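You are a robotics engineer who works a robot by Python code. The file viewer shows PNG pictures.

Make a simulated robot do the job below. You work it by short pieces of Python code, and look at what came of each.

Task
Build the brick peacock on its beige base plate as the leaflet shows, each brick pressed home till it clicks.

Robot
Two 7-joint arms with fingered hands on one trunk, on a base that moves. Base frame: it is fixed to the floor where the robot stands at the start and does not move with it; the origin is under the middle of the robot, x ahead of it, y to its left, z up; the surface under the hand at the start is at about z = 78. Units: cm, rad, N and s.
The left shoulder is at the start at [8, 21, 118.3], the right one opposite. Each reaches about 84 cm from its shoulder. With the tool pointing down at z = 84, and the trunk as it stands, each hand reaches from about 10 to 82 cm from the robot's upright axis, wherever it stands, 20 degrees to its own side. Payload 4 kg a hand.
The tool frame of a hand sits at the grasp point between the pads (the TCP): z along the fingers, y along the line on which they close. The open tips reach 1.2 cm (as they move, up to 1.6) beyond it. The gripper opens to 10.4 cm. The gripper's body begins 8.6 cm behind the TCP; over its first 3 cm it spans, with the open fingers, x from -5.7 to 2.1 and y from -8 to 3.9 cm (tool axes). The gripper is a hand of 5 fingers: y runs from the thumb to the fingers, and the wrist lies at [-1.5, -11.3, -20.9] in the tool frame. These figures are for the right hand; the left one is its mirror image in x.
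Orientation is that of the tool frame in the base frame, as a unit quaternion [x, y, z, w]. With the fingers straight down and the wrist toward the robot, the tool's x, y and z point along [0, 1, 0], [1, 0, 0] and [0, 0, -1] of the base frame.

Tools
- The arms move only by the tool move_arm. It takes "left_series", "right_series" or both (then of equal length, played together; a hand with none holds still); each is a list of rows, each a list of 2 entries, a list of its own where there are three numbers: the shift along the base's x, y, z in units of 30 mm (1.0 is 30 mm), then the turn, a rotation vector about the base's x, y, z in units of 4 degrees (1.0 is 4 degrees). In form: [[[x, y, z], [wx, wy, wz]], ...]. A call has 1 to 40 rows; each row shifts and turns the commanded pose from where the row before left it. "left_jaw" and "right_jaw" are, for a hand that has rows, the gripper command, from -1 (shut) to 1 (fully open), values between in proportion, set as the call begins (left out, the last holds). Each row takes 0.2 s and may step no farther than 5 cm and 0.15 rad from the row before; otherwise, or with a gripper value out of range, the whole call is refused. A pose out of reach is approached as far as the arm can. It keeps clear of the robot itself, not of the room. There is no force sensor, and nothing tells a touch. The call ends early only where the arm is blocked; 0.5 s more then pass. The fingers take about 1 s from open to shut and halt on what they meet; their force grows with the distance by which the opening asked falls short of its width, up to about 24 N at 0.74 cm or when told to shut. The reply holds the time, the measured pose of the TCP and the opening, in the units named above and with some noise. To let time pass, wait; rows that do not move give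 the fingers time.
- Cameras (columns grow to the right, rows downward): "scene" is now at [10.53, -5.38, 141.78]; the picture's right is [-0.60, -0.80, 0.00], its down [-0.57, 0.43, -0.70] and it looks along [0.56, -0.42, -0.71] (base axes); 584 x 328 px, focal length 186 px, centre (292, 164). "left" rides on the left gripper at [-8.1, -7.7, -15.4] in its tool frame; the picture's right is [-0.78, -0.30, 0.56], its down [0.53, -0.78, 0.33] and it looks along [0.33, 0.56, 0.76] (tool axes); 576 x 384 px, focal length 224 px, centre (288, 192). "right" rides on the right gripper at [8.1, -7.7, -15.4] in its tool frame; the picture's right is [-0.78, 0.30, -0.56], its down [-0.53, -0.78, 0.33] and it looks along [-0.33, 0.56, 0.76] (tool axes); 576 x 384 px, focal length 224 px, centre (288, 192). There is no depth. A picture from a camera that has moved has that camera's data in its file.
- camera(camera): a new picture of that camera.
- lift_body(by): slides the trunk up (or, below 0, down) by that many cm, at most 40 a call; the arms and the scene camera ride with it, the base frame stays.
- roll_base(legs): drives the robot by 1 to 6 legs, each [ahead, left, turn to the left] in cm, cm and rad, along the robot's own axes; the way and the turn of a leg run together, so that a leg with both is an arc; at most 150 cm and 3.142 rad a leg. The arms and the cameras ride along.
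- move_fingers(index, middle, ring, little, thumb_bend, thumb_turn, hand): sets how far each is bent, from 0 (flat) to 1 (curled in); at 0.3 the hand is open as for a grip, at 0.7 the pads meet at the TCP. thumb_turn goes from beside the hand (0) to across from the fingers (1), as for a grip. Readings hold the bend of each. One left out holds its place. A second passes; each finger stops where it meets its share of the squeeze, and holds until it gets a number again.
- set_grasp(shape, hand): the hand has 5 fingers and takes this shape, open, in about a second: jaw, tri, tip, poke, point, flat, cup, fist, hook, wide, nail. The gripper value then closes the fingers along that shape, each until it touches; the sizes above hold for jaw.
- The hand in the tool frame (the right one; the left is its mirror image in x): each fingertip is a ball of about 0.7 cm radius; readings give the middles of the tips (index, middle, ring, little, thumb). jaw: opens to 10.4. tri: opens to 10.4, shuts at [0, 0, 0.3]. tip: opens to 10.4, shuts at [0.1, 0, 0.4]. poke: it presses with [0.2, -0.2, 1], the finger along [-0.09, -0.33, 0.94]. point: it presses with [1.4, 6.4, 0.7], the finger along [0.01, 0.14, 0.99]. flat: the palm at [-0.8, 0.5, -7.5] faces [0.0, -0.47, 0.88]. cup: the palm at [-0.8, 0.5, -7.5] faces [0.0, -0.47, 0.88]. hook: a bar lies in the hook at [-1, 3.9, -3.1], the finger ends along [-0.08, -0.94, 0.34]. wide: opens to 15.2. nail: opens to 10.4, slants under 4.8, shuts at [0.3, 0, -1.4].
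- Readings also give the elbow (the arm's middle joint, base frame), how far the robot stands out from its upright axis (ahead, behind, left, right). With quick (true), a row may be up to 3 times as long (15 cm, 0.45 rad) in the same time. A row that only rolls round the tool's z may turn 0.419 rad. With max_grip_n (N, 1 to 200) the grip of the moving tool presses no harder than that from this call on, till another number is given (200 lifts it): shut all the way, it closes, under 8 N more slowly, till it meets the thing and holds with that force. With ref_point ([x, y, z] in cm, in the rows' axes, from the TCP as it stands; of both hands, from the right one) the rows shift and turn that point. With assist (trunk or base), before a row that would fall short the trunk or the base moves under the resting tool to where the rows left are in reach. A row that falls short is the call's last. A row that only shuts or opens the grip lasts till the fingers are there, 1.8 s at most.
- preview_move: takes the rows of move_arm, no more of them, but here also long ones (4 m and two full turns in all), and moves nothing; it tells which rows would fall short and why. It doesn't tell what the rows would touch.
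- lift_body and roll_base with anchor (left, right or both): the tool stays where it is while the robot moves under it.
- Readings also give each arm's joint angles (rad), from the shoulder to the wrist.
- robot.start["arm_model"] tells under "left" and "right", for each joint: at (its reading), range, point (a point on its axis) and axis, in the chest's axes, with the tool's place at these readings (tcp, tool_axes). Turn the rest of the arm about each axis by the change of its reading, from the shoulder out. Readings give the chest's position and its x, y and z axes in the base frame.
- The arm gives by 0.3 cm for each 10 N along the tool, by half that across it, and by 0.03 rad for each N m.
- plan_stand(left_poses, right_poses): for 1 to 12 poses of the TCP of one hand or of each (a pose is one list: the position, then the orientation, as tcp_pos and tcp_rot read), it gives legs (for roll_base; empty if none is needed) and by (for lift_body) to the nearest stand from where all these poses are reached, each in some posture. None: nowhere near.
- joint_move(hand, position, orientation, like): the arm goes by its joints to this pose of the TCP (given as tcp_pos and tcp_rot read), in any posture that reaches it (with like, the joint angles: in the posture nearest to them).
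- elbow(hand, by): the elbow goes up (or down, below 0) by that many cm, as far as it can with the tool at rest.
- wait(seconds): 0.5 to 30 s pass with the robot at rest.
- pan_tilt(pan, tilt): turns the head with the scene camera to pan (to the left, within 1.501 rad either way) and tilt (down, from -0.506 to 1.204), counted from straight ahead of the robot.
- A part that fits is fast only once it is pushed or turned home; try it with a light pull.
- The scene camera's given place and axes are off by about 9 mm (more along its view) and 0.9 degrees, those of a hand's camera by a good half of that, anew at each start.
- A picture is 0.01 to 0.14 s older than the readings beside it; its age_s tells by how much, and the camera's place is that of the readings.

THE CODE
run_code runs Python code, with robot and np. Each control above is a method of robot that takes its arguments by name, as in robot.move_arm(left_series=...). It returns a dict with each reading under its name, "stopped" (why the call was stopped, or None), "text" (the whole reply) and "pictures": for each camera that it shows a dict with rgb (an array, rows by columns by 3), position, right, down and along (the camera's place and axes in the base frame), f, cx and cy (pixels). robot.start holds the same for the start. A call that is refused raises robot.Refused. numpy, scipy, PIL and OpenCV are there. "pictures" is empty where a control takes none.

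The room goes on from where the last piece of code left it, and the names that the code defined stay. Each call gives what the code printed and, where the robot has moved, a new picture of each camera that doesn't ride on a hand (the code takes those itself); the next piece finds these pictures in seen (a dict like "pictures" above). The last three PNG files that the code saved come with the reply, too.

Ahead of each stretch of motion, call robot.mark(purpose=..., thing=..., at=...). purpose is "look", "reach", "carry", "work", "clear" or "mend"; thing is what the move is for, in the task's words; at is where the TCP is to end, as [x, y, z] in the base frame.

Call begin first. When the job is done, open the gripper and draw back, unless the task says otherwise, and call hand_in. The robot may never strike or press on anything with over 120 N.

Request:
begin()

```text
The code runs in /workdir/runs/start0.
time: 0.0
left_tcp_pos: [44.81, 24.11, 96.62]
left_tcp_rot: [0.707, 0.707, -0.001, -0.001]
left_gripper_width: 10.39
left_shape: jaw
left_bend: [0.3, 0.3, 0.3, 0.3, 0.3, 0.97]
left_fingertips: [[-0.58, 5.85, 0.28], [0.98, 5.85, 0.36], [2.8, 5.95, -0.02], [4.28, 5.74, -1.91], [0.01, -5.9, 0.24]]
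left_joint angles: [0.164, 0.482, 0.016, 2.126, 0.11, -1.967, -0.105]
left_elbow: [20.05, 23.08, 90.87]
right_tcp_pos: [43.76, -17.94, 97.35]
right_tcp_rot: [0.707, 0.707, -0.001, -0.001]
right_gripper_width: 10.37
right_shape: jaw
right_bend: [0.3, 0.3, 0.3, 0.3, 0.3, 0.97]
right_fingertips: [[0.6, 5.84, 0.34], [-1.05, 5.91, 0.44], [-2.75, 5.89, 0.01], [-4.25, 5.62, -1.9], [0.02, -5.98, 0.18]]
right_joint angles: [-0.194, 0.485, 0.152, 2.183, -0.101, -2.012, -0.038]
right_elbow: [20.27, -18.25, 90.99]
trunk travel left (down, up): [-55.8, 28.2]
robot x, y, heading: [0.0, 0.03, 0.004]
stands out: [52.5, 27.0, 30.3, 28.6]
chest position: [0.37, 0.12, 118.29]
chest axes: [[1.0, 0.0, -0.0022], [0.0, 1.0, -0.0002], [0.0022, 0.0002, 1.0]]
head pan, tilt: [-0.642, 0.789]
at 0 s; pictures: scene
```

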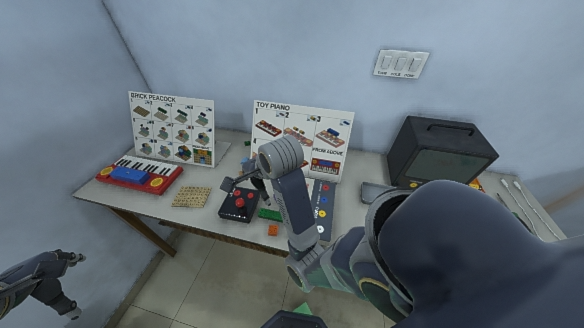

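```python
from PIL import Image
import cv2
print(robot.start.keys())
def save(p,name,scale=2,box=None):
    im=Image.fromarray(np.asarray(p['rgb']).astype(np.uint8))
    if box: im=im.crop(box)
    im=im.resize((int(im.width*scale),int(im.height*scale)),Image.LANCZOS)
    im.save(name)
P={}
for c in ['scene','left','right']:
    r=robot.camera(camera=c)
    P[c]=r['pictures'][c]
    print(c,{k:v for k,v in P[c].items() if k!='rgb'})
save(P['scene'],'s.png',3)
save(P['left'],'l.png',2)
save(P['right'],'r.png',2)
print(robot.start['arm_model'])
```

```text
dict_keys(['stopped', 'text', 'time', 'left_tcp_pos', 'left_tcp_rot', 'left_gripper_width', 'left_shape', 'left_bend', 'left_fingertips', 'left_joint angles', 'left_elbow', 'right_tcp_pos', 'right_tcp_rot', 'right_gripper_width', 'right_shape', 'right_bend', 'right_fingertips', 'right_joint angles', 'right_elbow', 'trunk travel left (down, up)', 'robot x, y, heading', 'stands out', 'chest position', 'chest axes', 'head pan, tilt', 'pictures', 'arm_model'])
scene {'position': array([ 10.53,  -5.38, 141.78]), 'right': array([-0.5996, -0.8003,  0.0015]), 'down': array([-0.5697,  0.4256, -0.7031]), 'along': array([ 0.562 , -0.4224, -0.7111]), 'f': 186.4, 'cx': 292.0, 'cy': 164.0, 'age_s': 0.115}
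left {'position': array([ 37.31,  15.95, 111.97]), 'right': array([-0.297 , -0.7762, -0.5562]), 'down': array([-0.7769,  0.5351, -0.3318]), 'along': array([ 0.5552,  0.3336, -0.7619]), 'f': 224.3, 'cx': 288.0, 'cy': 192.0, 'age_s': 0.113}
right {'position': array([ 36.01,  -9.84, 112.88]), 'right': array([ 0.2972, -0.7759,  0.5564]), 'down': array([-0.7768, -0.5354, -0.3317]), 'along': array([ 0.5553, -0.3335, -0.7618]), 'f': 224.3, 'cx': 288.0, 'cy': 192.0, 'age_s': 0.11}
{'left': {'at': [0.16476, 0.48206, 0.01484, 2.12546, 0.10996, -1.96646, -0.1042], 'range': [[-1.8675, 1.8675], [-1.15192, 2.16421], [-2.56563, 2.56563], [0.03491, 2.56563], [-2.86234, 2.86234], [-2.00713, 2.00713], [-3.00197, 3.00197]], 'point': [[7.73, 20.98, 7.03], [7.74, 20.98, 0.03], [11.87, 21.66, -7.93], [19.78, 22.94, -27.45], [22.86, 23.56, -18.16], [33.02, 25.52, -0.58], [37.25, 25.52, -6.16]], 'axis': [[-0.0022, -0.0002, 1.0], [0.164, -0.9865, 0.0002], [-0.4593, -0.0762, 0.885], [0.177, -0.9842, 0.0071], [-0.498, -0.0957, -0.8619], [0.0828, -0.9946, 0.0626], [-0.6046, -0.0002, 0.7966]], 'slides': [False, False, False, False, False, False, False], 'tcp': [44.44, 24.02, -21.46], 'tool_axes': [[0.0001, 1.0, 0.0002], [1.0, -0.0001, 0.0035], [0.0035, 0.0002, -1.0]]}, 'right': {'at': [-0.19408, 0.48555, 0.15149, 2.18271, -0.10193, -2.01271, -0.03857], 'range': [[-1.8675, 1.8675], [-1.15192, 2.16421], [-2.56563, 2.56563], [0.03491, 2.56563], [-2.86234, 2.86234], [-2.00713, 2.00713], [-3.00197, 3.00197]], 'point': [[7.73, -21.02, 7.02], [7.74, -21.02, 0.02], [11.88, -20.21, -7.93], [19.76, -18.36, -27.41], [22.42, -18.87, -17.98], [31.82, -19.58, 0.11], [36.06, -19.58, -5.47]], 'axis': [[0.0022, 0.0002, -1.0], [0.1928, -0.9812, 0.0002], [0.4598, 0.0902, -0.8834], [0.0598, -0.9957, -0.0705], [0.4611,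 -0.0351, 0.8867], [-0.0307, -0.9993, -0.0236], [0.6044, 0.0003, -0.7967]], 'slides': [False, False, False, False, False, False, False], 'tcp': [43.24, -18.08, -20.78], 'tool_axes': [[-0.0001, 1.0, 0.0003], [1.0, 0.0001, 0.0032], [0.0032, 0.0003, -1.0]]}}
at 0 s; pictures: s.png, l.png, r.png
```

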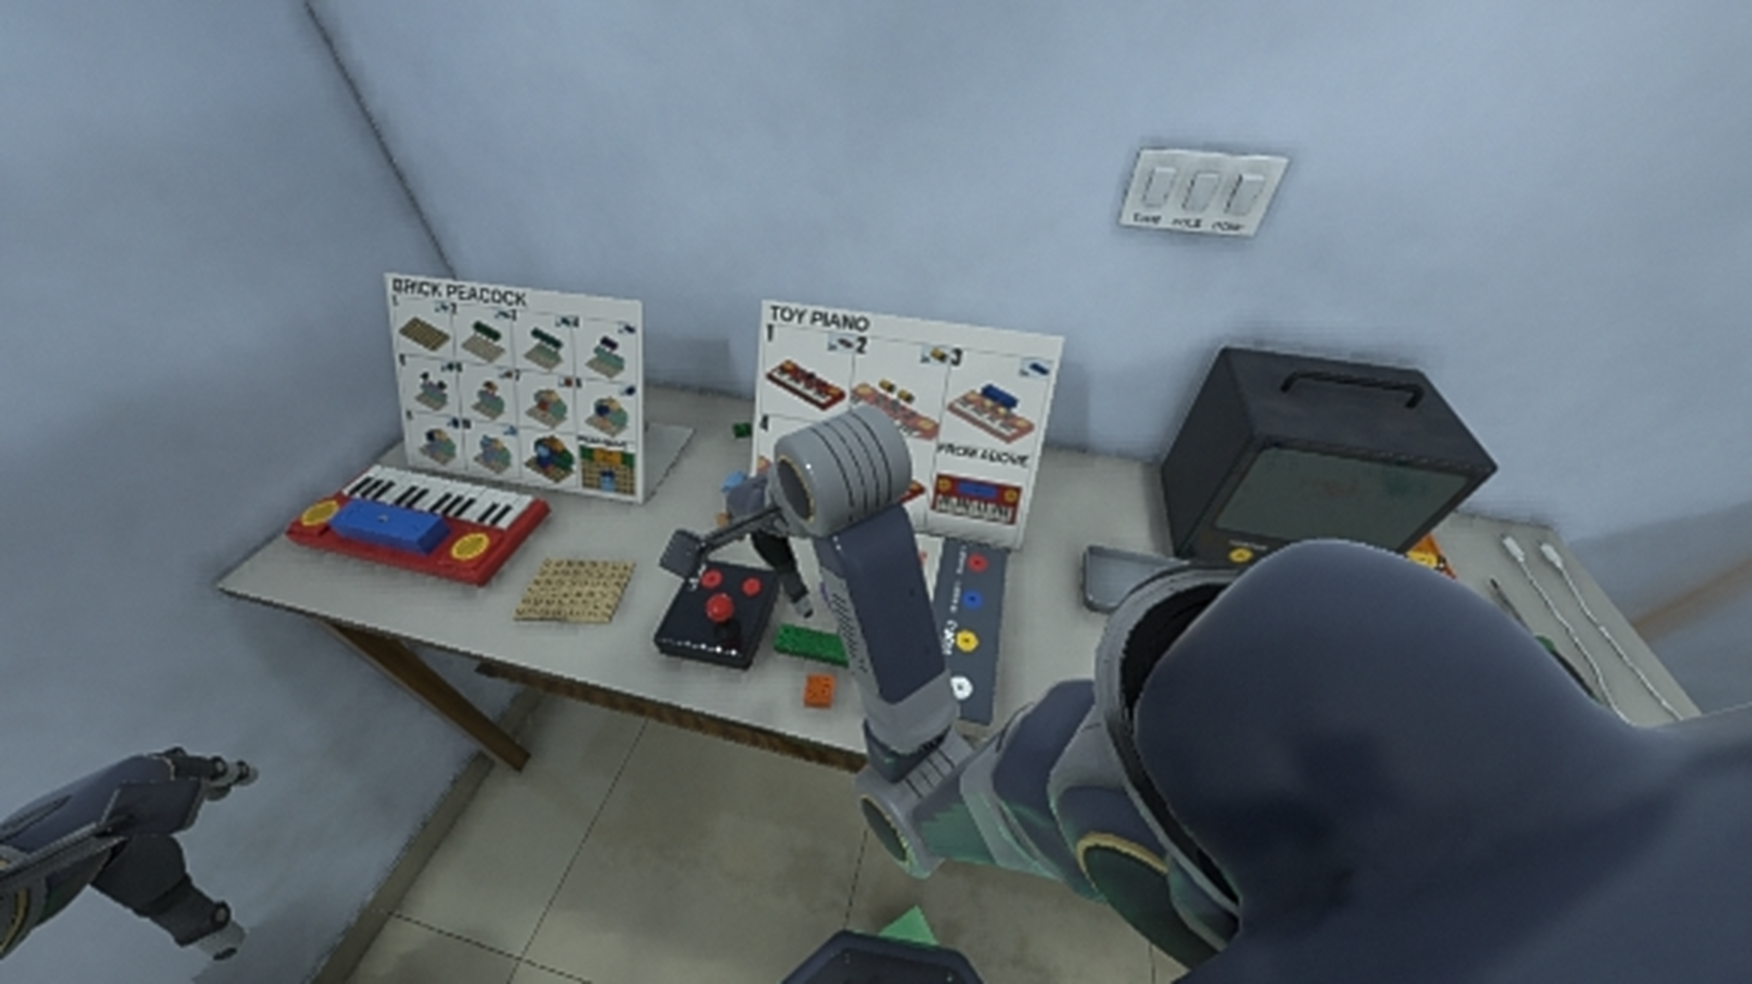

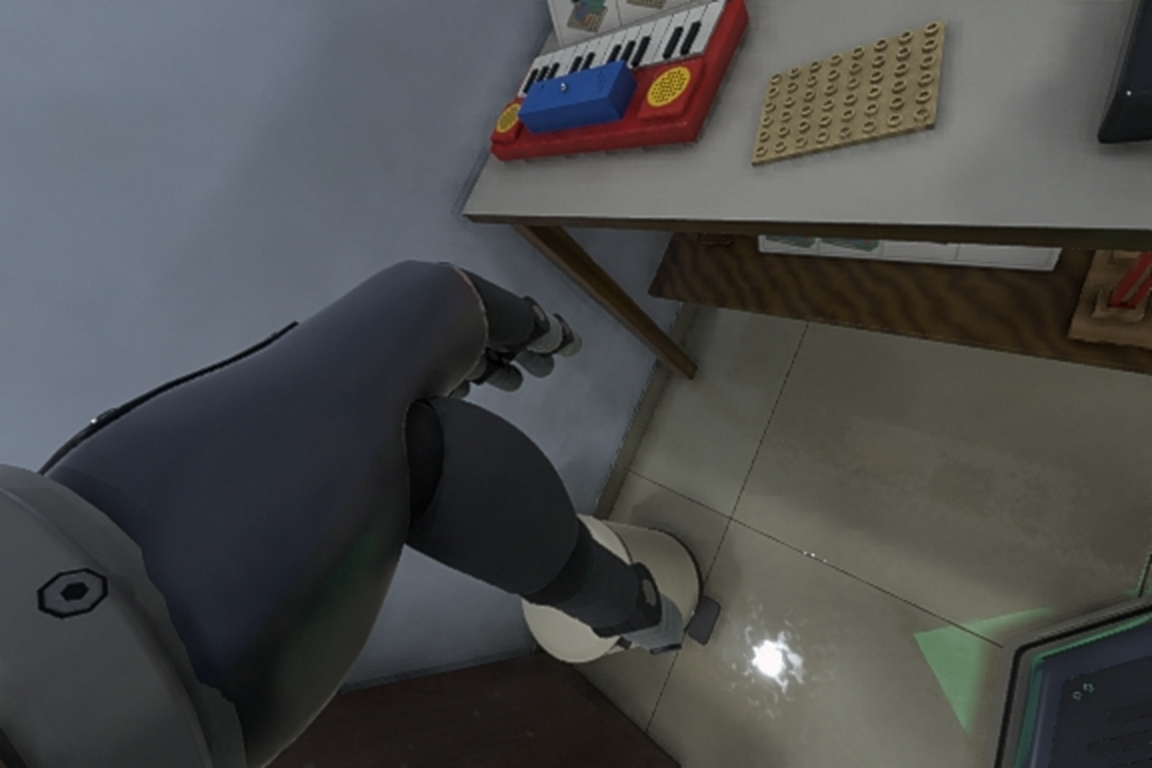

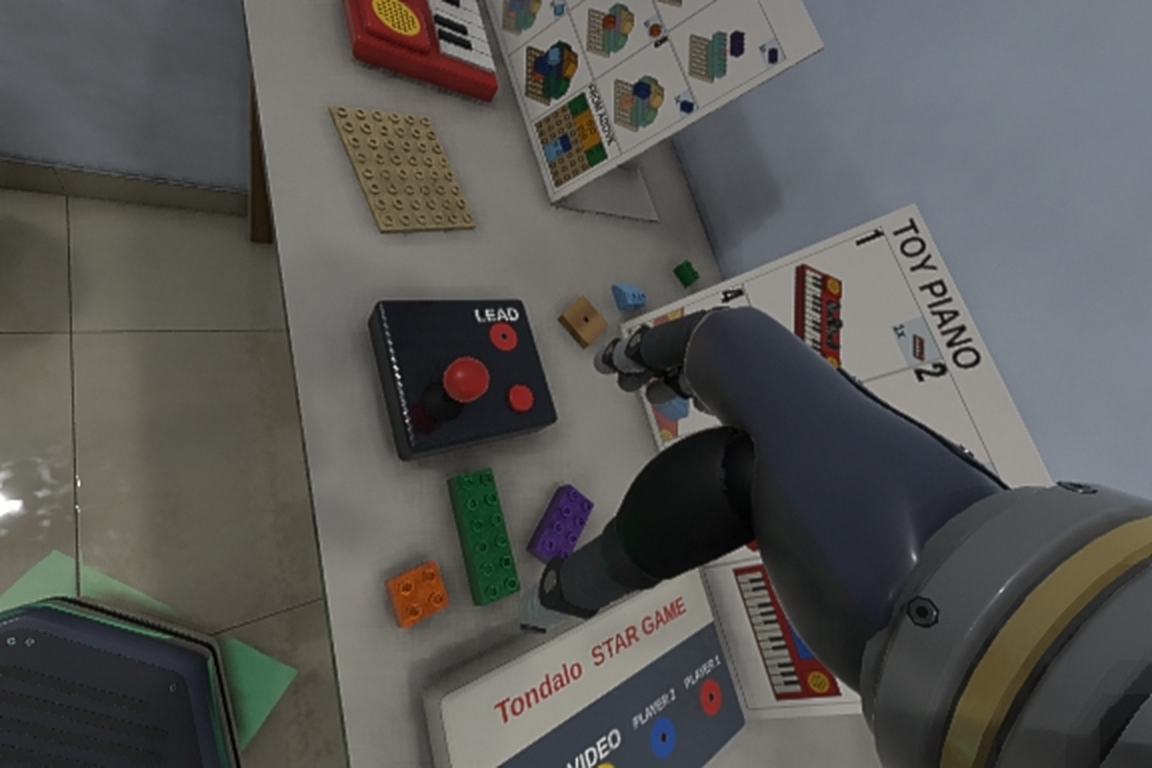

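```python
save(P['scene'],'s.png',12,(120,85,225,175))
save(P['right'],'r.png',8,(230,0,420,120))
save(P['right'],'r2.png',5,(180,120,380,330))
```

```text
at 0 s; pictures: s.png, r.png, r2.png
```

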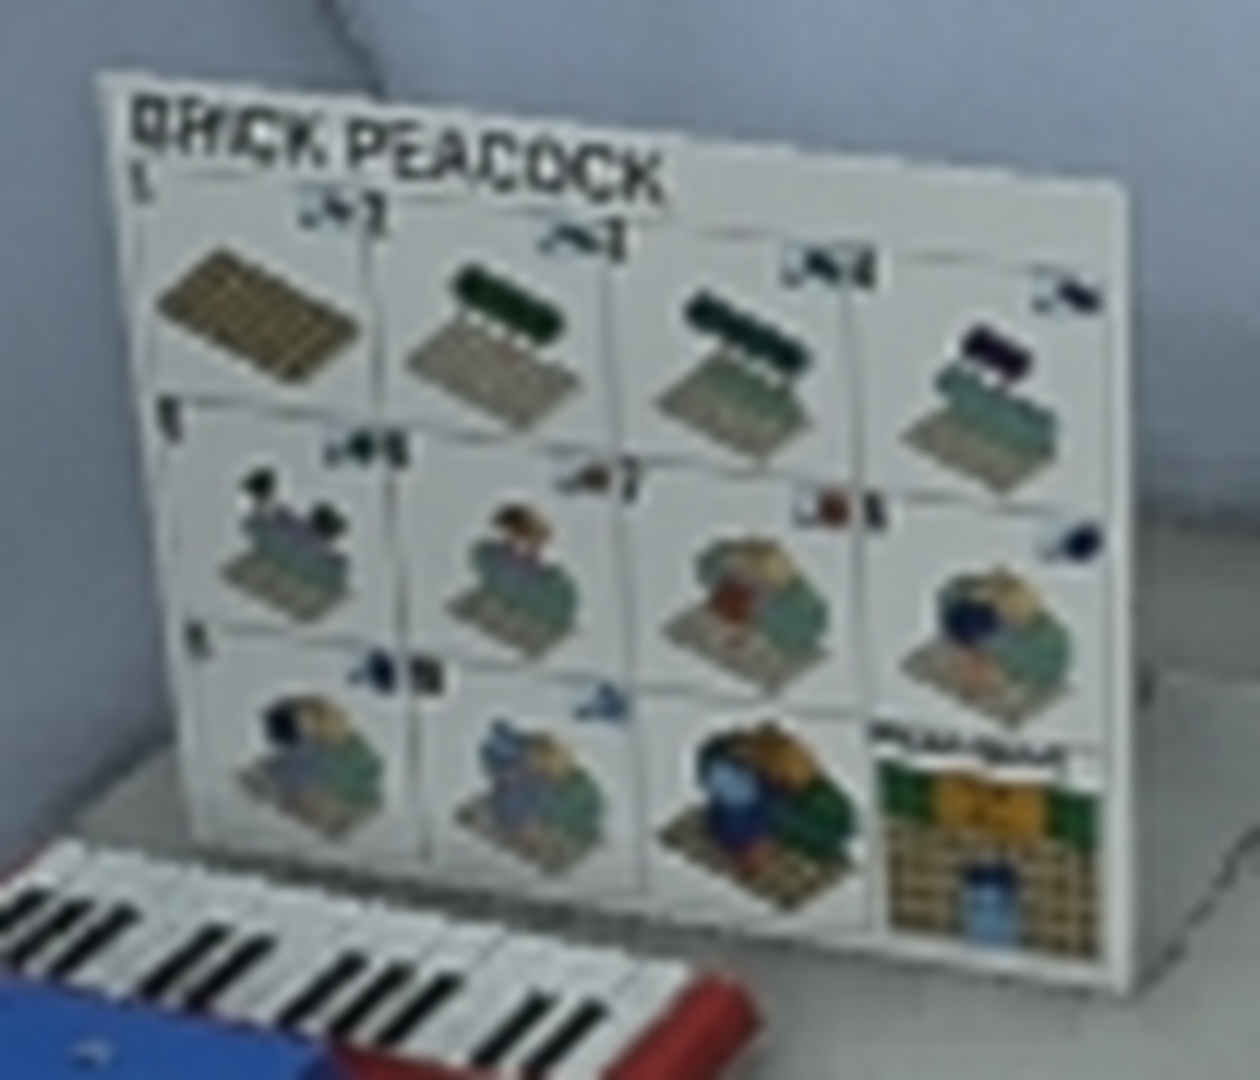

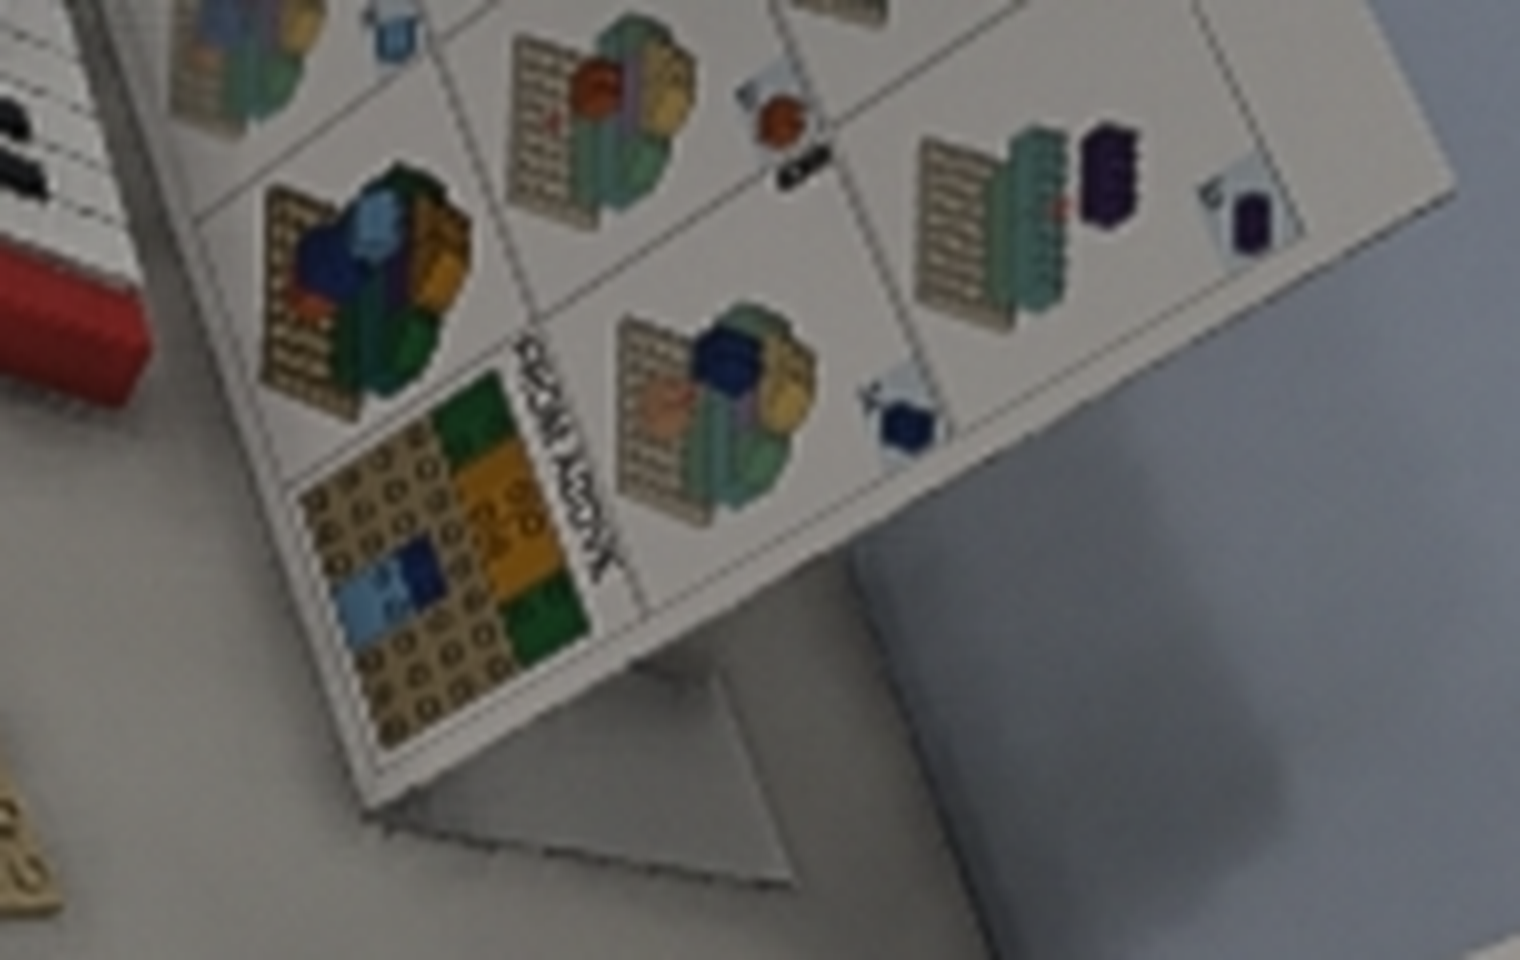

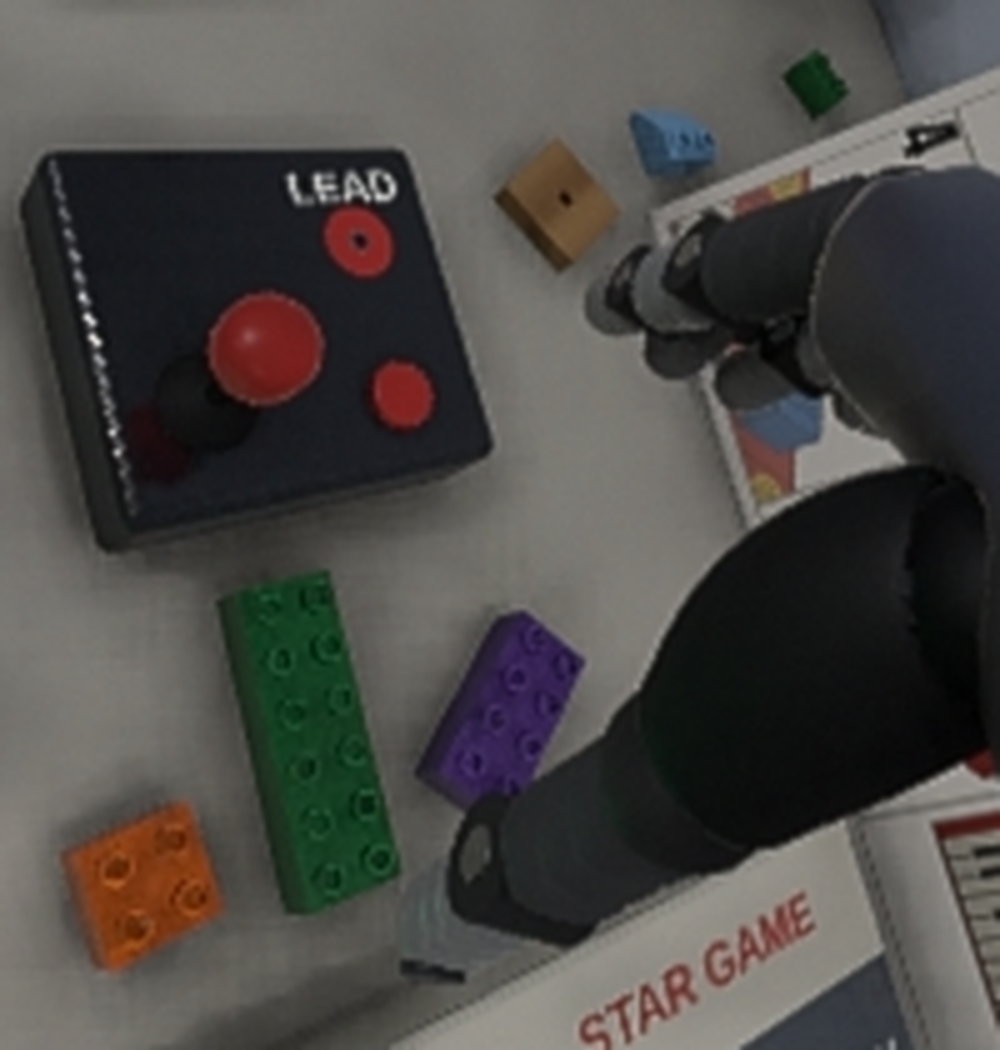

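```python
def ray(p,u,v):
    d=np.array(p['right'])*(u-p['cx'])/p['f']+np.array(p['down'])*(v-p['cy'])/p['f']+np.array(p['along'])
    return np.array(p['position'],float),d/np.linalg.norm(d)
def hit(p,u,v,z=78):
    o,d=ray(p,u,v); return o+d*(z-o[2])/d[2]
def proj(p,X):
    X=np.atleast_2d(X)-np.array(p['position'])
    z=X@np.array(p['along'])
    return np.stack([p['cx']+p['f']*(X@np.array(p['right']))/z,p['cy']+p['f']*(X@np.array(p['down']))/z],-1)
def tri(obs):
    A=np.zeros((3,3));b=np.zeros(3)
    for p,u,v in obs:
        o,d=ray(p,u,v);M=np.eye(3)-np.outer(d,d);A+=M;b+=M@o
    X=np.linalg.solve(A,b)
    return X,[np.round(proj(p,X)[0]-[u,v],1) for p,u,v in obs]
np.set_printoptions(precision=2,suppress=True,linewidth=160)
S=P['scene'];L=P['left'];R=P['right']
for n,(u,v) in dict(tl=(219,588),front=(865,757),bl=(400,430),br=(1550,528),rr=(1697,712),p1=(546,559),p2=(635,563),p3=(610,621),p4=(515,618),lf1=(405,470),lf2=(642,502),o=(819,690),g=(741,430)).items():
    print(n,hit(S,u/3,v/3))
print('left')
for n,(u,v) in dict(tl=(464,213),fr=(1150,230),p1=(771,74),p2=(945,23),p3=(934,126),p4=(753,163)).items(): print(n,hit(L,u/2,v/2))
print('right')
for n,(u,v) in dict(f1=(243,0),f2=(352,767),p1=(429,117),p2=(475,227),p3=(380,231),p4=(329,106),o=(419,594),g=(486,535),pu=(562,522),t=(583,320),lb=(628,296),gs=(686,272),lf=(553,204)).items(): print(n,hit(R,u/2,v/2))
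print(tri([(L,771/2,74/2),(R,429/2,117/2),(S,546/3,559/3)]))
print(tri([(L,945/2,23/2),(R,475/2,227/2),(S,635/3,563/3)]))
print(tri([(L,934/2,126/2),(R,380/2,231/2),(S,610/3,621/3)]))
print(tri([(L,753/2,163/2),(R,329/2,106/2),(S,515/3,618/3)]))
```

```text
tl [99.95 39.83 78.  ]
front [ 29.09 -17.9   78.  ]
bl [124.69  15.9   78.  ]
br [  -6.15 -120.3    78.  ]
rr [-24.58 -97.92  78.  ]
p1 [78.42  2.7  78.  ]
p2 [70.09 -7.25 78.  ]
p3 [62.76 -1.26 78.  ]
p4 [70.66  8.55 78.  ]
lf1 [112.01  16.5   78.  ]
lf2 [ 81.22 -12.42  78.  ]
o [ 38.52 -18.01  78.  ]
g [ 88.04 -33.21  78.  ]
left
tl [100.62  38.08  78.  ]
fr [48.35 -5.12 78.  ]
p1 [79.55 -0.44 78.  ]
p2 [ 70.7  -10.28  78.  ]
p3 [62.91 -3.92 78.  ]
p4 [71.4   6.14 78.  ]
right
f1 [75.15 17.6  78.  ]
f2 [ 29.25 -20.47  78.  ]
p1 [79.    1.34 78.  ]
p2 [70.4  -8.55 78.  ]
p3 [63.01 -2.48 78.  ]
p4 [71.31  7.37 78.  ]
o [ 38.76 -19.65  78.  ]
g [ 44.3  -22.52  78.  ]
pu [ 48.16 -28.6   78.  ]
t [ 69.16 -23.14  78.  ]
lb [ 76.95 -27.41  78.  ]
gs [ 88.86 -34.92  78.  ]
lf [ 81.21 -14.03  78.  ]
(array([75.54,  1.29, 80.92]), [array([-0.5,  2.2]), array([-3.8, -3.8]), array([ 2.5, -1.5])])
(array([67.68, -7.94, 80.81]), [array([0.1, 1.5]), array([-3.2, -2.7]), array([ 1.7, -1.2])])
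(array([61.02, -2.28, 80.4 ]), [array([-1.3,  1.5]), array([-4.5, -2.4]), array([ 2.1, -1.6])])
(array([69.12,  7.1 , 80.03]), [array([-1.3,  2.2]), array([-4.7, -2.9]), array([ 2.6, -2. ])])
at 0 s; pictures: none, as the robot has not moved
```

```python
robot.mark(purpose="look",thing="bricks of the peacock",at=[43.8,-17.9,97.4])
r=robot.pan_tilt(pan=0.8,tilt=0.6)
print(r['text'])
S2=robot.camera(camera='scene')['pictures']['scene']
save(S2,'s.png',3)
```

```text
time: 2.0
left_tcp_pos: [44.79, 24.11, 96.59]
left_tcp_rot: [0.707, 0.707, -0.001, -0.001]
left_gripper_width: 10.39
left_shape: jaw
left_bend: [0.3, 0.3, 0.3, 0.3, 0.3, 0.97]
left_fingertips: [[-0.58, 5.85, 0.28], [0.98, 5.85, 0.36], [2.8, 5.95, -0.02], [4.28, 5.74, -1.91], [0.01, -5.9, 0.24]]
left_joint angles: [0.164, 0.482, 0.016, 2.126, 0.11, -1.967, -0.105]
left_elbow: [20.05, 23.08, 90.87]
right_tcp_pos: [43.72, -17.92, 97.34]
right_tcp_rot: [0.707, 0.707, -0.001, -0.001]
right_gripper_width: 10.37
right_shape: jaw
right_bend: [0.3, 0.3, 0.3, 0.3, 0.3, 0.97]
right_fingertips: [[0.6, 5.84, 0.34], [-1.05, 5.91, 0.44], [-2.75, 5.89, 0.01], [-4.25, 5.62, -1.9], [0.02, -5.98, 0.18]]
right_joint angles: [-0.194, 0.485, 0.152, 2.183, -0.103, -2.014, -0.038]
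right_elbow: [20.27, -18.25, 90.99]
trunk travel left (down, up): [-55.8, 28.2]
robot x, y, heading: [0.0, 0.03, 0.004]
stands out: [52.5, 27.0, 30.3, 28.6]
chest position: [0.37, 0.13, 118.29]
chest axes: [[1.0, 0.0, -0.0022], [0.0, 1.0, -0.0002], [0.0022, 0.0002, 1.0]]
head pan, tilt: [0.798, 0.6]
at 2 s; pictures: scene, s.png
```

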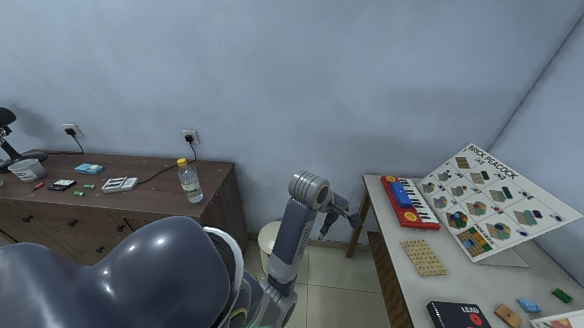

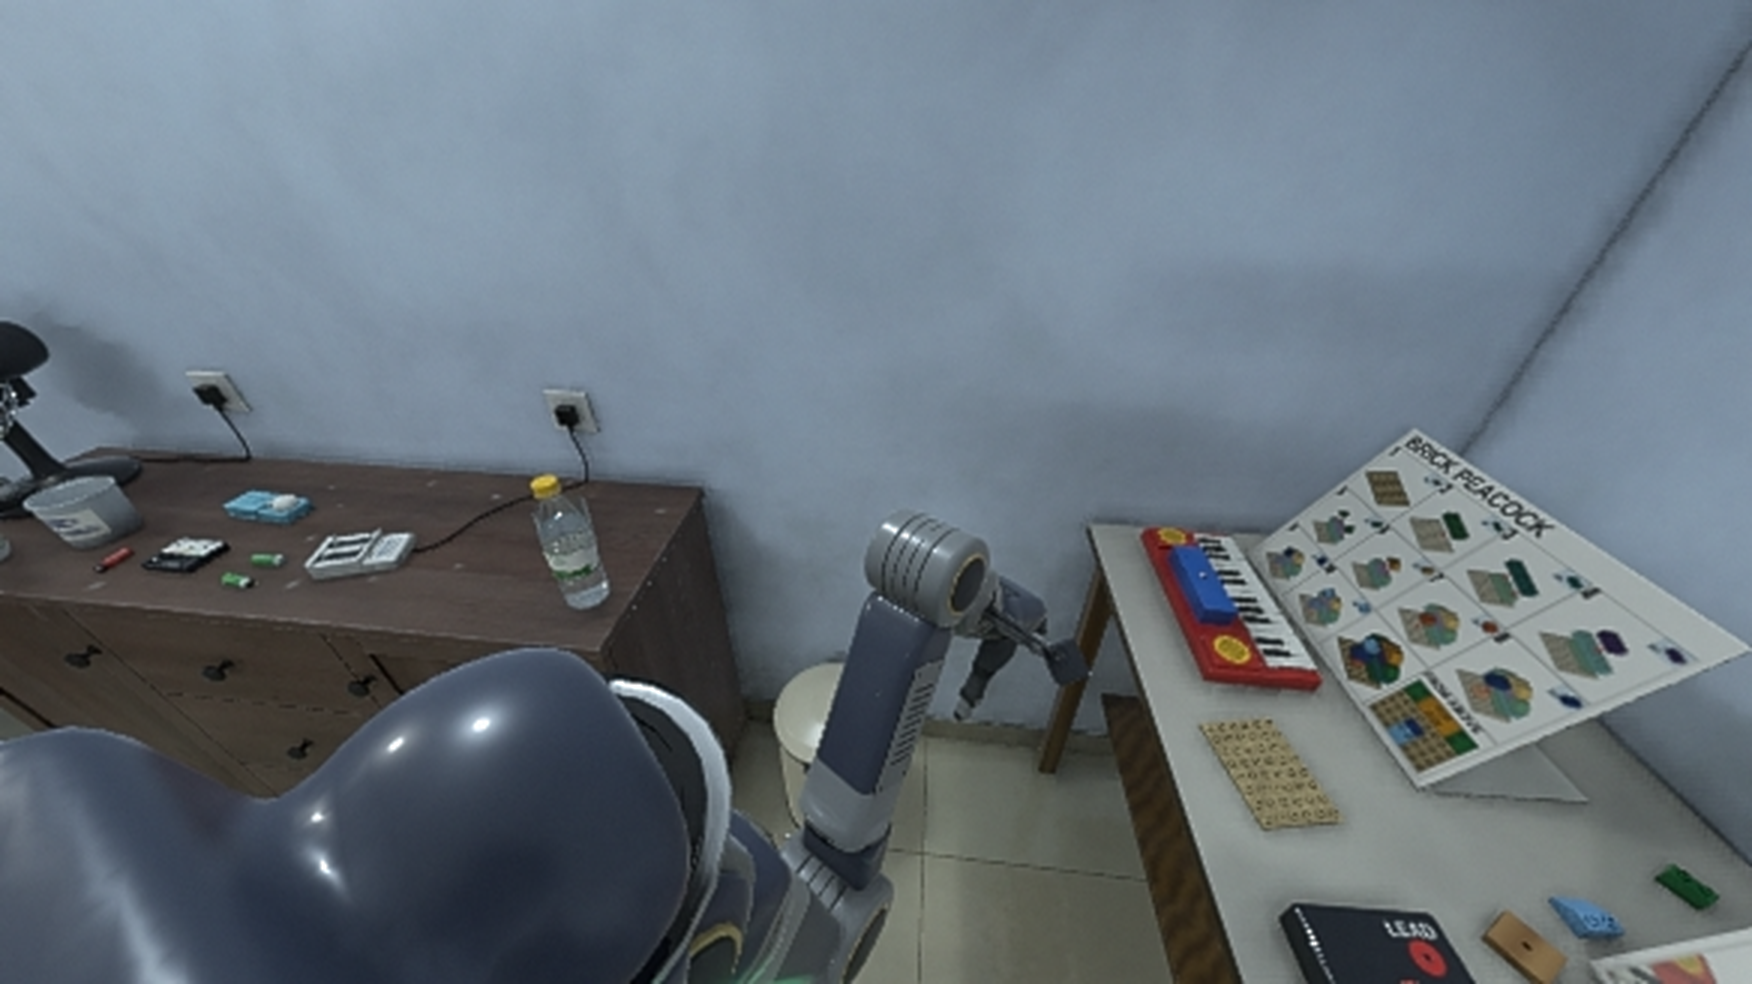

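```python
r=robot.pan_tilt(pan=-1.5,tilt=0.6)
S3=robot.camera(camera='scene')['pictures']['scene']
save(S3,'s.png',3)
save(S2,'s2.png',8,(400,130,584,328))
```

```text
at 4 s; pictures: scene, s.png, s2.png
```

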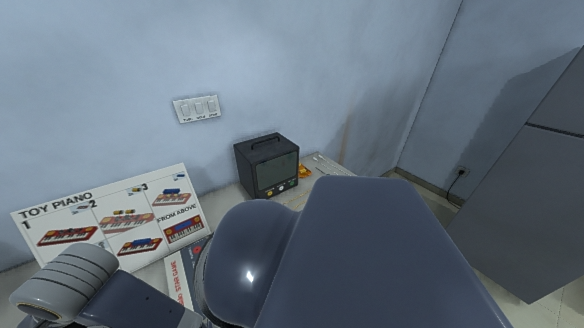

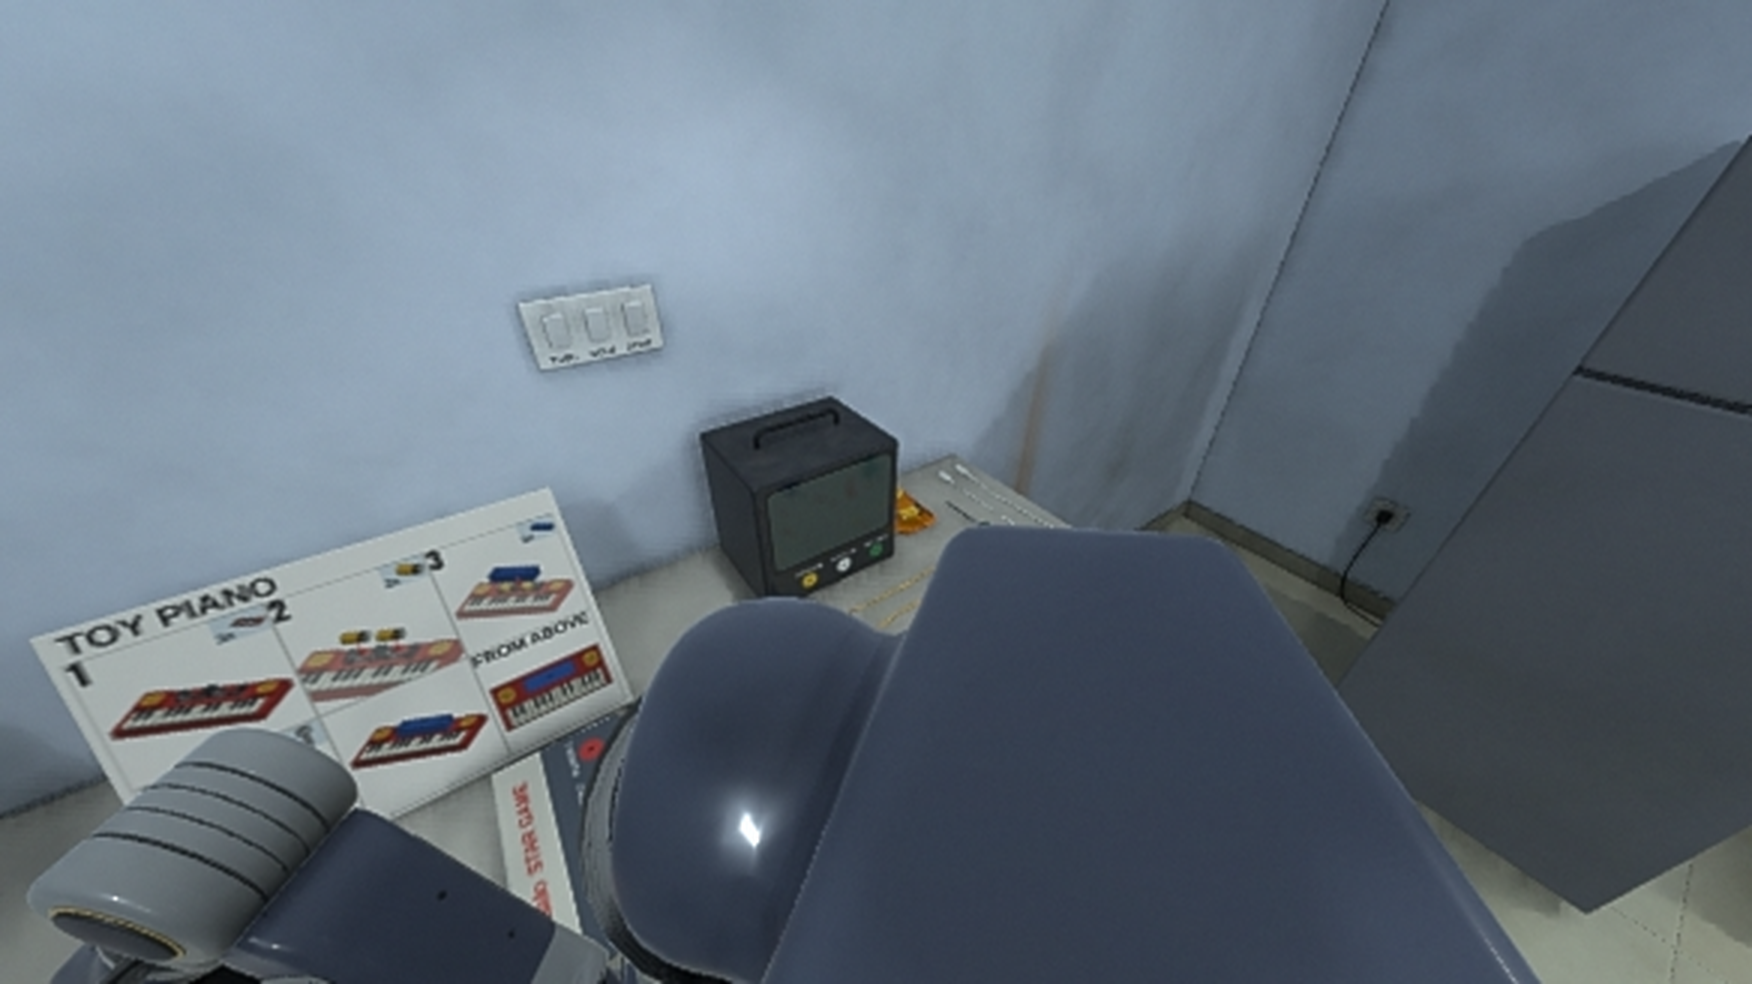

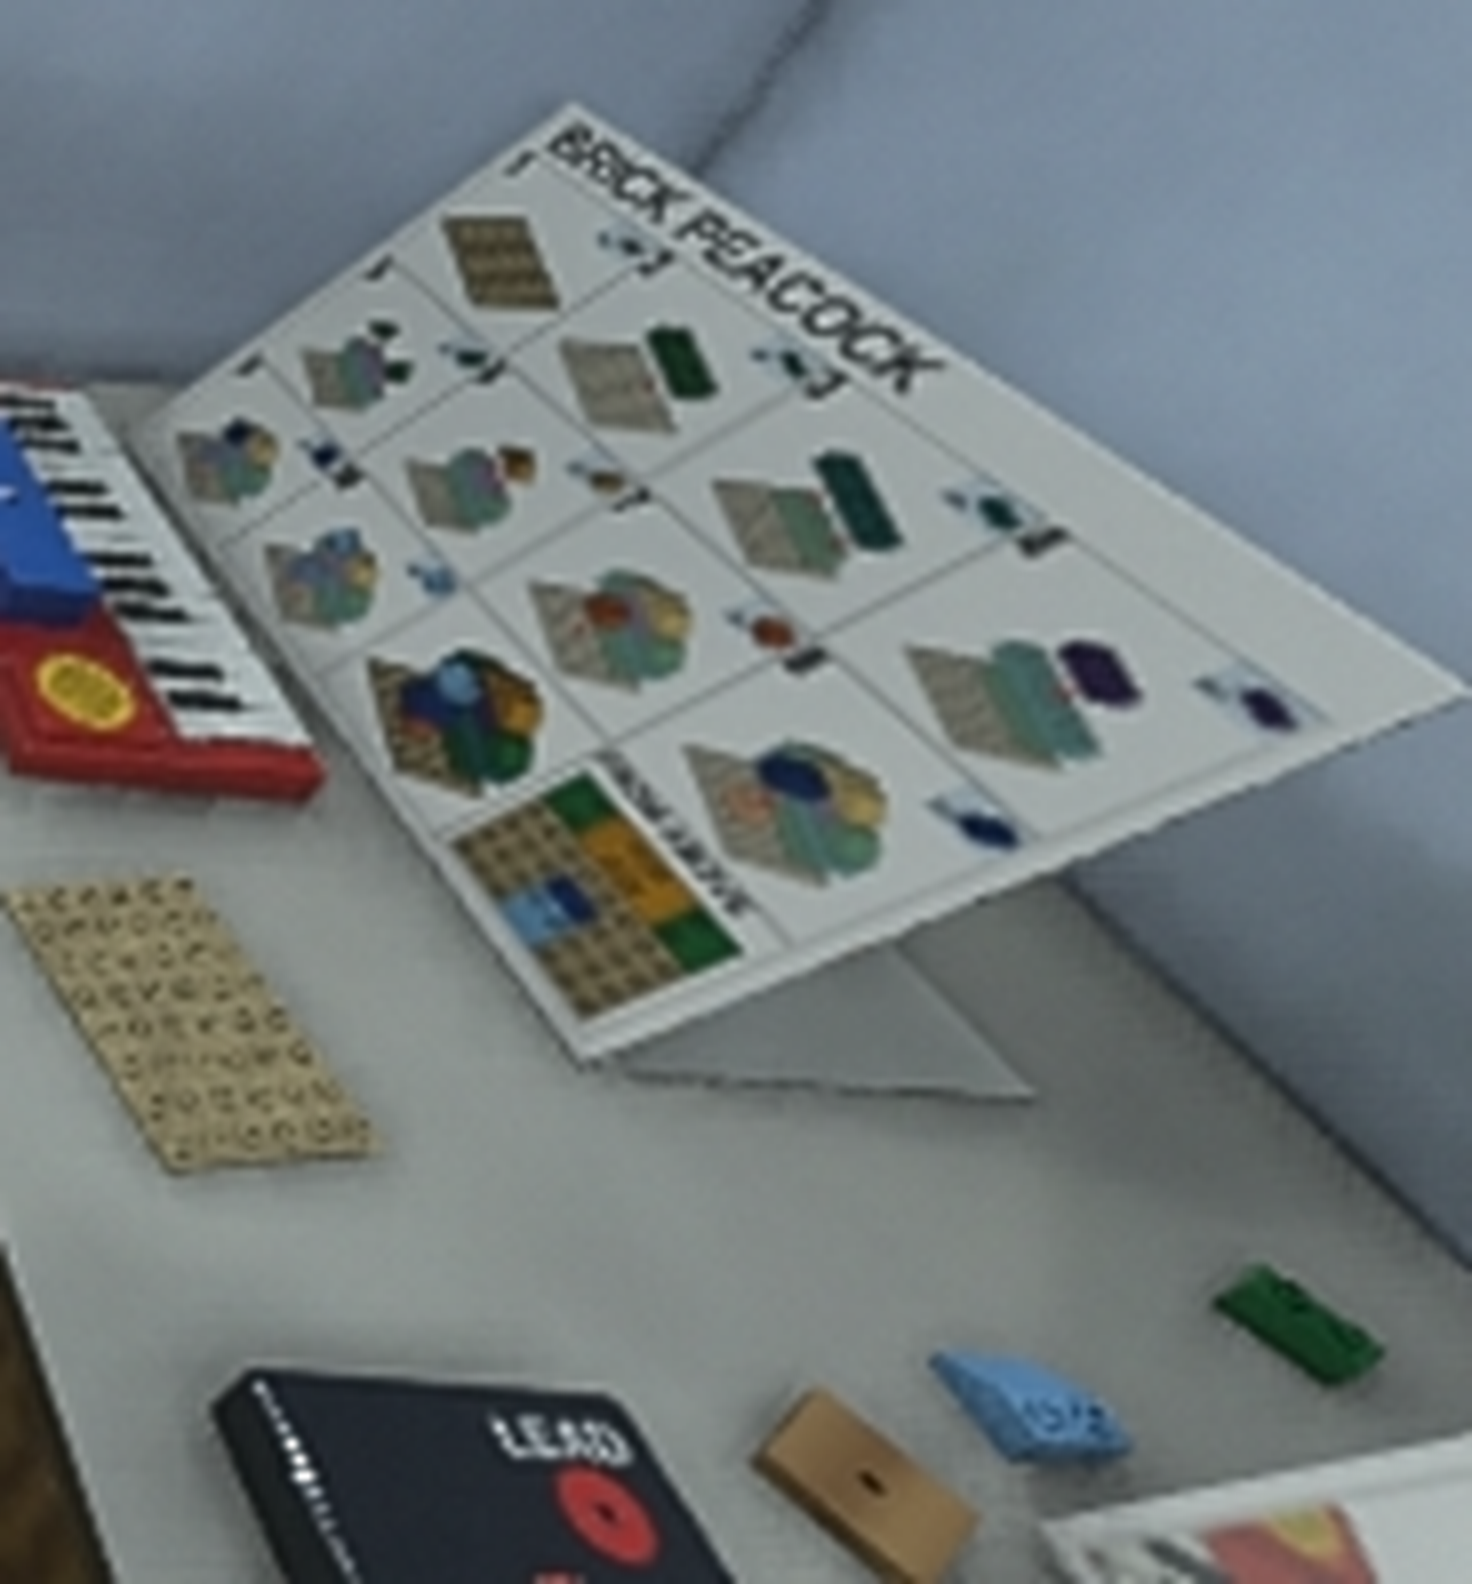

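```python
import time
from scipy.spatial.transform import Rotation as Rot
TH=np.radians(-50.4)
nn=np.array([np.cos(TH),np.sin(TH),0]); ll=np.array([-np.sin(TH),np.cos(TH),0]); zz=np.array([0,0,1.])
RT=np.stack([nn,ll,zz],1)   # table frame -> base frame
def T(X): return np.asarray(X,float)@RT      # base -> table
def B(X): return np.asarray(X,float)@RT.T    # table -> base
def leg_to(cur,goal):
    dx=np.array(goal[:2])-np.array(cur[:2]); h=cur[2]; w=goal[2]-h
    d=np.array([[np.cos(h),np.sin(h)],[-np.sin(h),np.cos(h)]])@dx
    if abs(w)>1e-4:
        V=np.array([[np.sin(w),-(1-np.cos(w))],[1-np.cos(w),np.sin(w)]])/w
        d=np.linalg.solve(V,d)
    return [float(d[0]),float(d[1]),float(w)]
g=B([-2,37,0]); leg=leg_to(r['robot x, y, heading'],[g[0],g[1],TH]); print(g,leg)
robot.mark(purpose="reach",thing="stand in front of the base plate and the bricks",at=[float(x) for x in B([42,19,97.3])])
r=robot.pan_tilt(pan=-0.25,tilt=0.8)
r=robot.roll_base(legs=[leg])
print(r['text'])
def cams(names=('scene','left','right')):
    return {c:robot.camera(camera=c)['pictures'][c] for c in names}
C1=cams()
save(C1['scene'],'s.png',3);save(C1['left'],'l.png',2.5);save(C1['right'],'r.png',2.5)
```

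```text
[27.23 25.13  0.  ] [14.49245651188006, 35.41608579550137, -0.8836459430051421]
time: 9.1
left_tcp_pos: [73.88, 5.37, 96.72]
left_tcp_rot: [0.941, 0.337, -0.001, -0.001]
left_gripper_width: 10.39
left_shape: jaw
left_bend: [0.3, 0.3, 0.3, 0.3, 0.3, 0.97]
left_fingertips: [[-0.58, 5.85, 0.28], [0.98, 5.85, 0.36], [2.8, 5.95, -0.02], [4.28, 5.74, -1.91], [0.01, -5.9, 0.24]]
left_joint angles: [0.164, 0.482, 0.016, 2.128, 0.11, -1.969, -0.105]
left_elbow: [57.57, 23.94, 90.46]
right_tcp_pos: [40.72, -20.32, 97.39]
right_tcp_rot: [0.941, 0.338, 0.0, -0.001]
right_gripper_width: 10.37
right_shape: jaw
right_bend: [0.3, 0.3, 0.3, 0.3, 0.3, 0.97]
right_fingertips: [[0.6, 5.84, 0.34], [-1.05, 5.91, 0.44], [-2.75, 5.89, 0.01], [-4.25, 5.62, -1.9], [0.02, -5.98, 0.18]]
right_joint angles: [-0.194, 0.485, 0.152, 2.185, -0.103, -2.016, -0.038]
right_elbow: [25.62, -2.13, 90.92]
trunk travel left (down, up): [-55.8, 28.2]
robot x, y, heading: [27.21, 25.07, -0.884]
stands out: [52.4, 27.0, 30.2, 28.7]
chest position: [27.18, 24.52, 118.41]
chest axes: [[0.6347, -0.7727, -0.0017], [0.7727, 0.6347, 0.0007], [0.0005, -0.0018, 1.0]]
head pan, tilt: [-0.25, 0.798]
at 9 s; pictures: scene, s.png, l.png, r.png
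```

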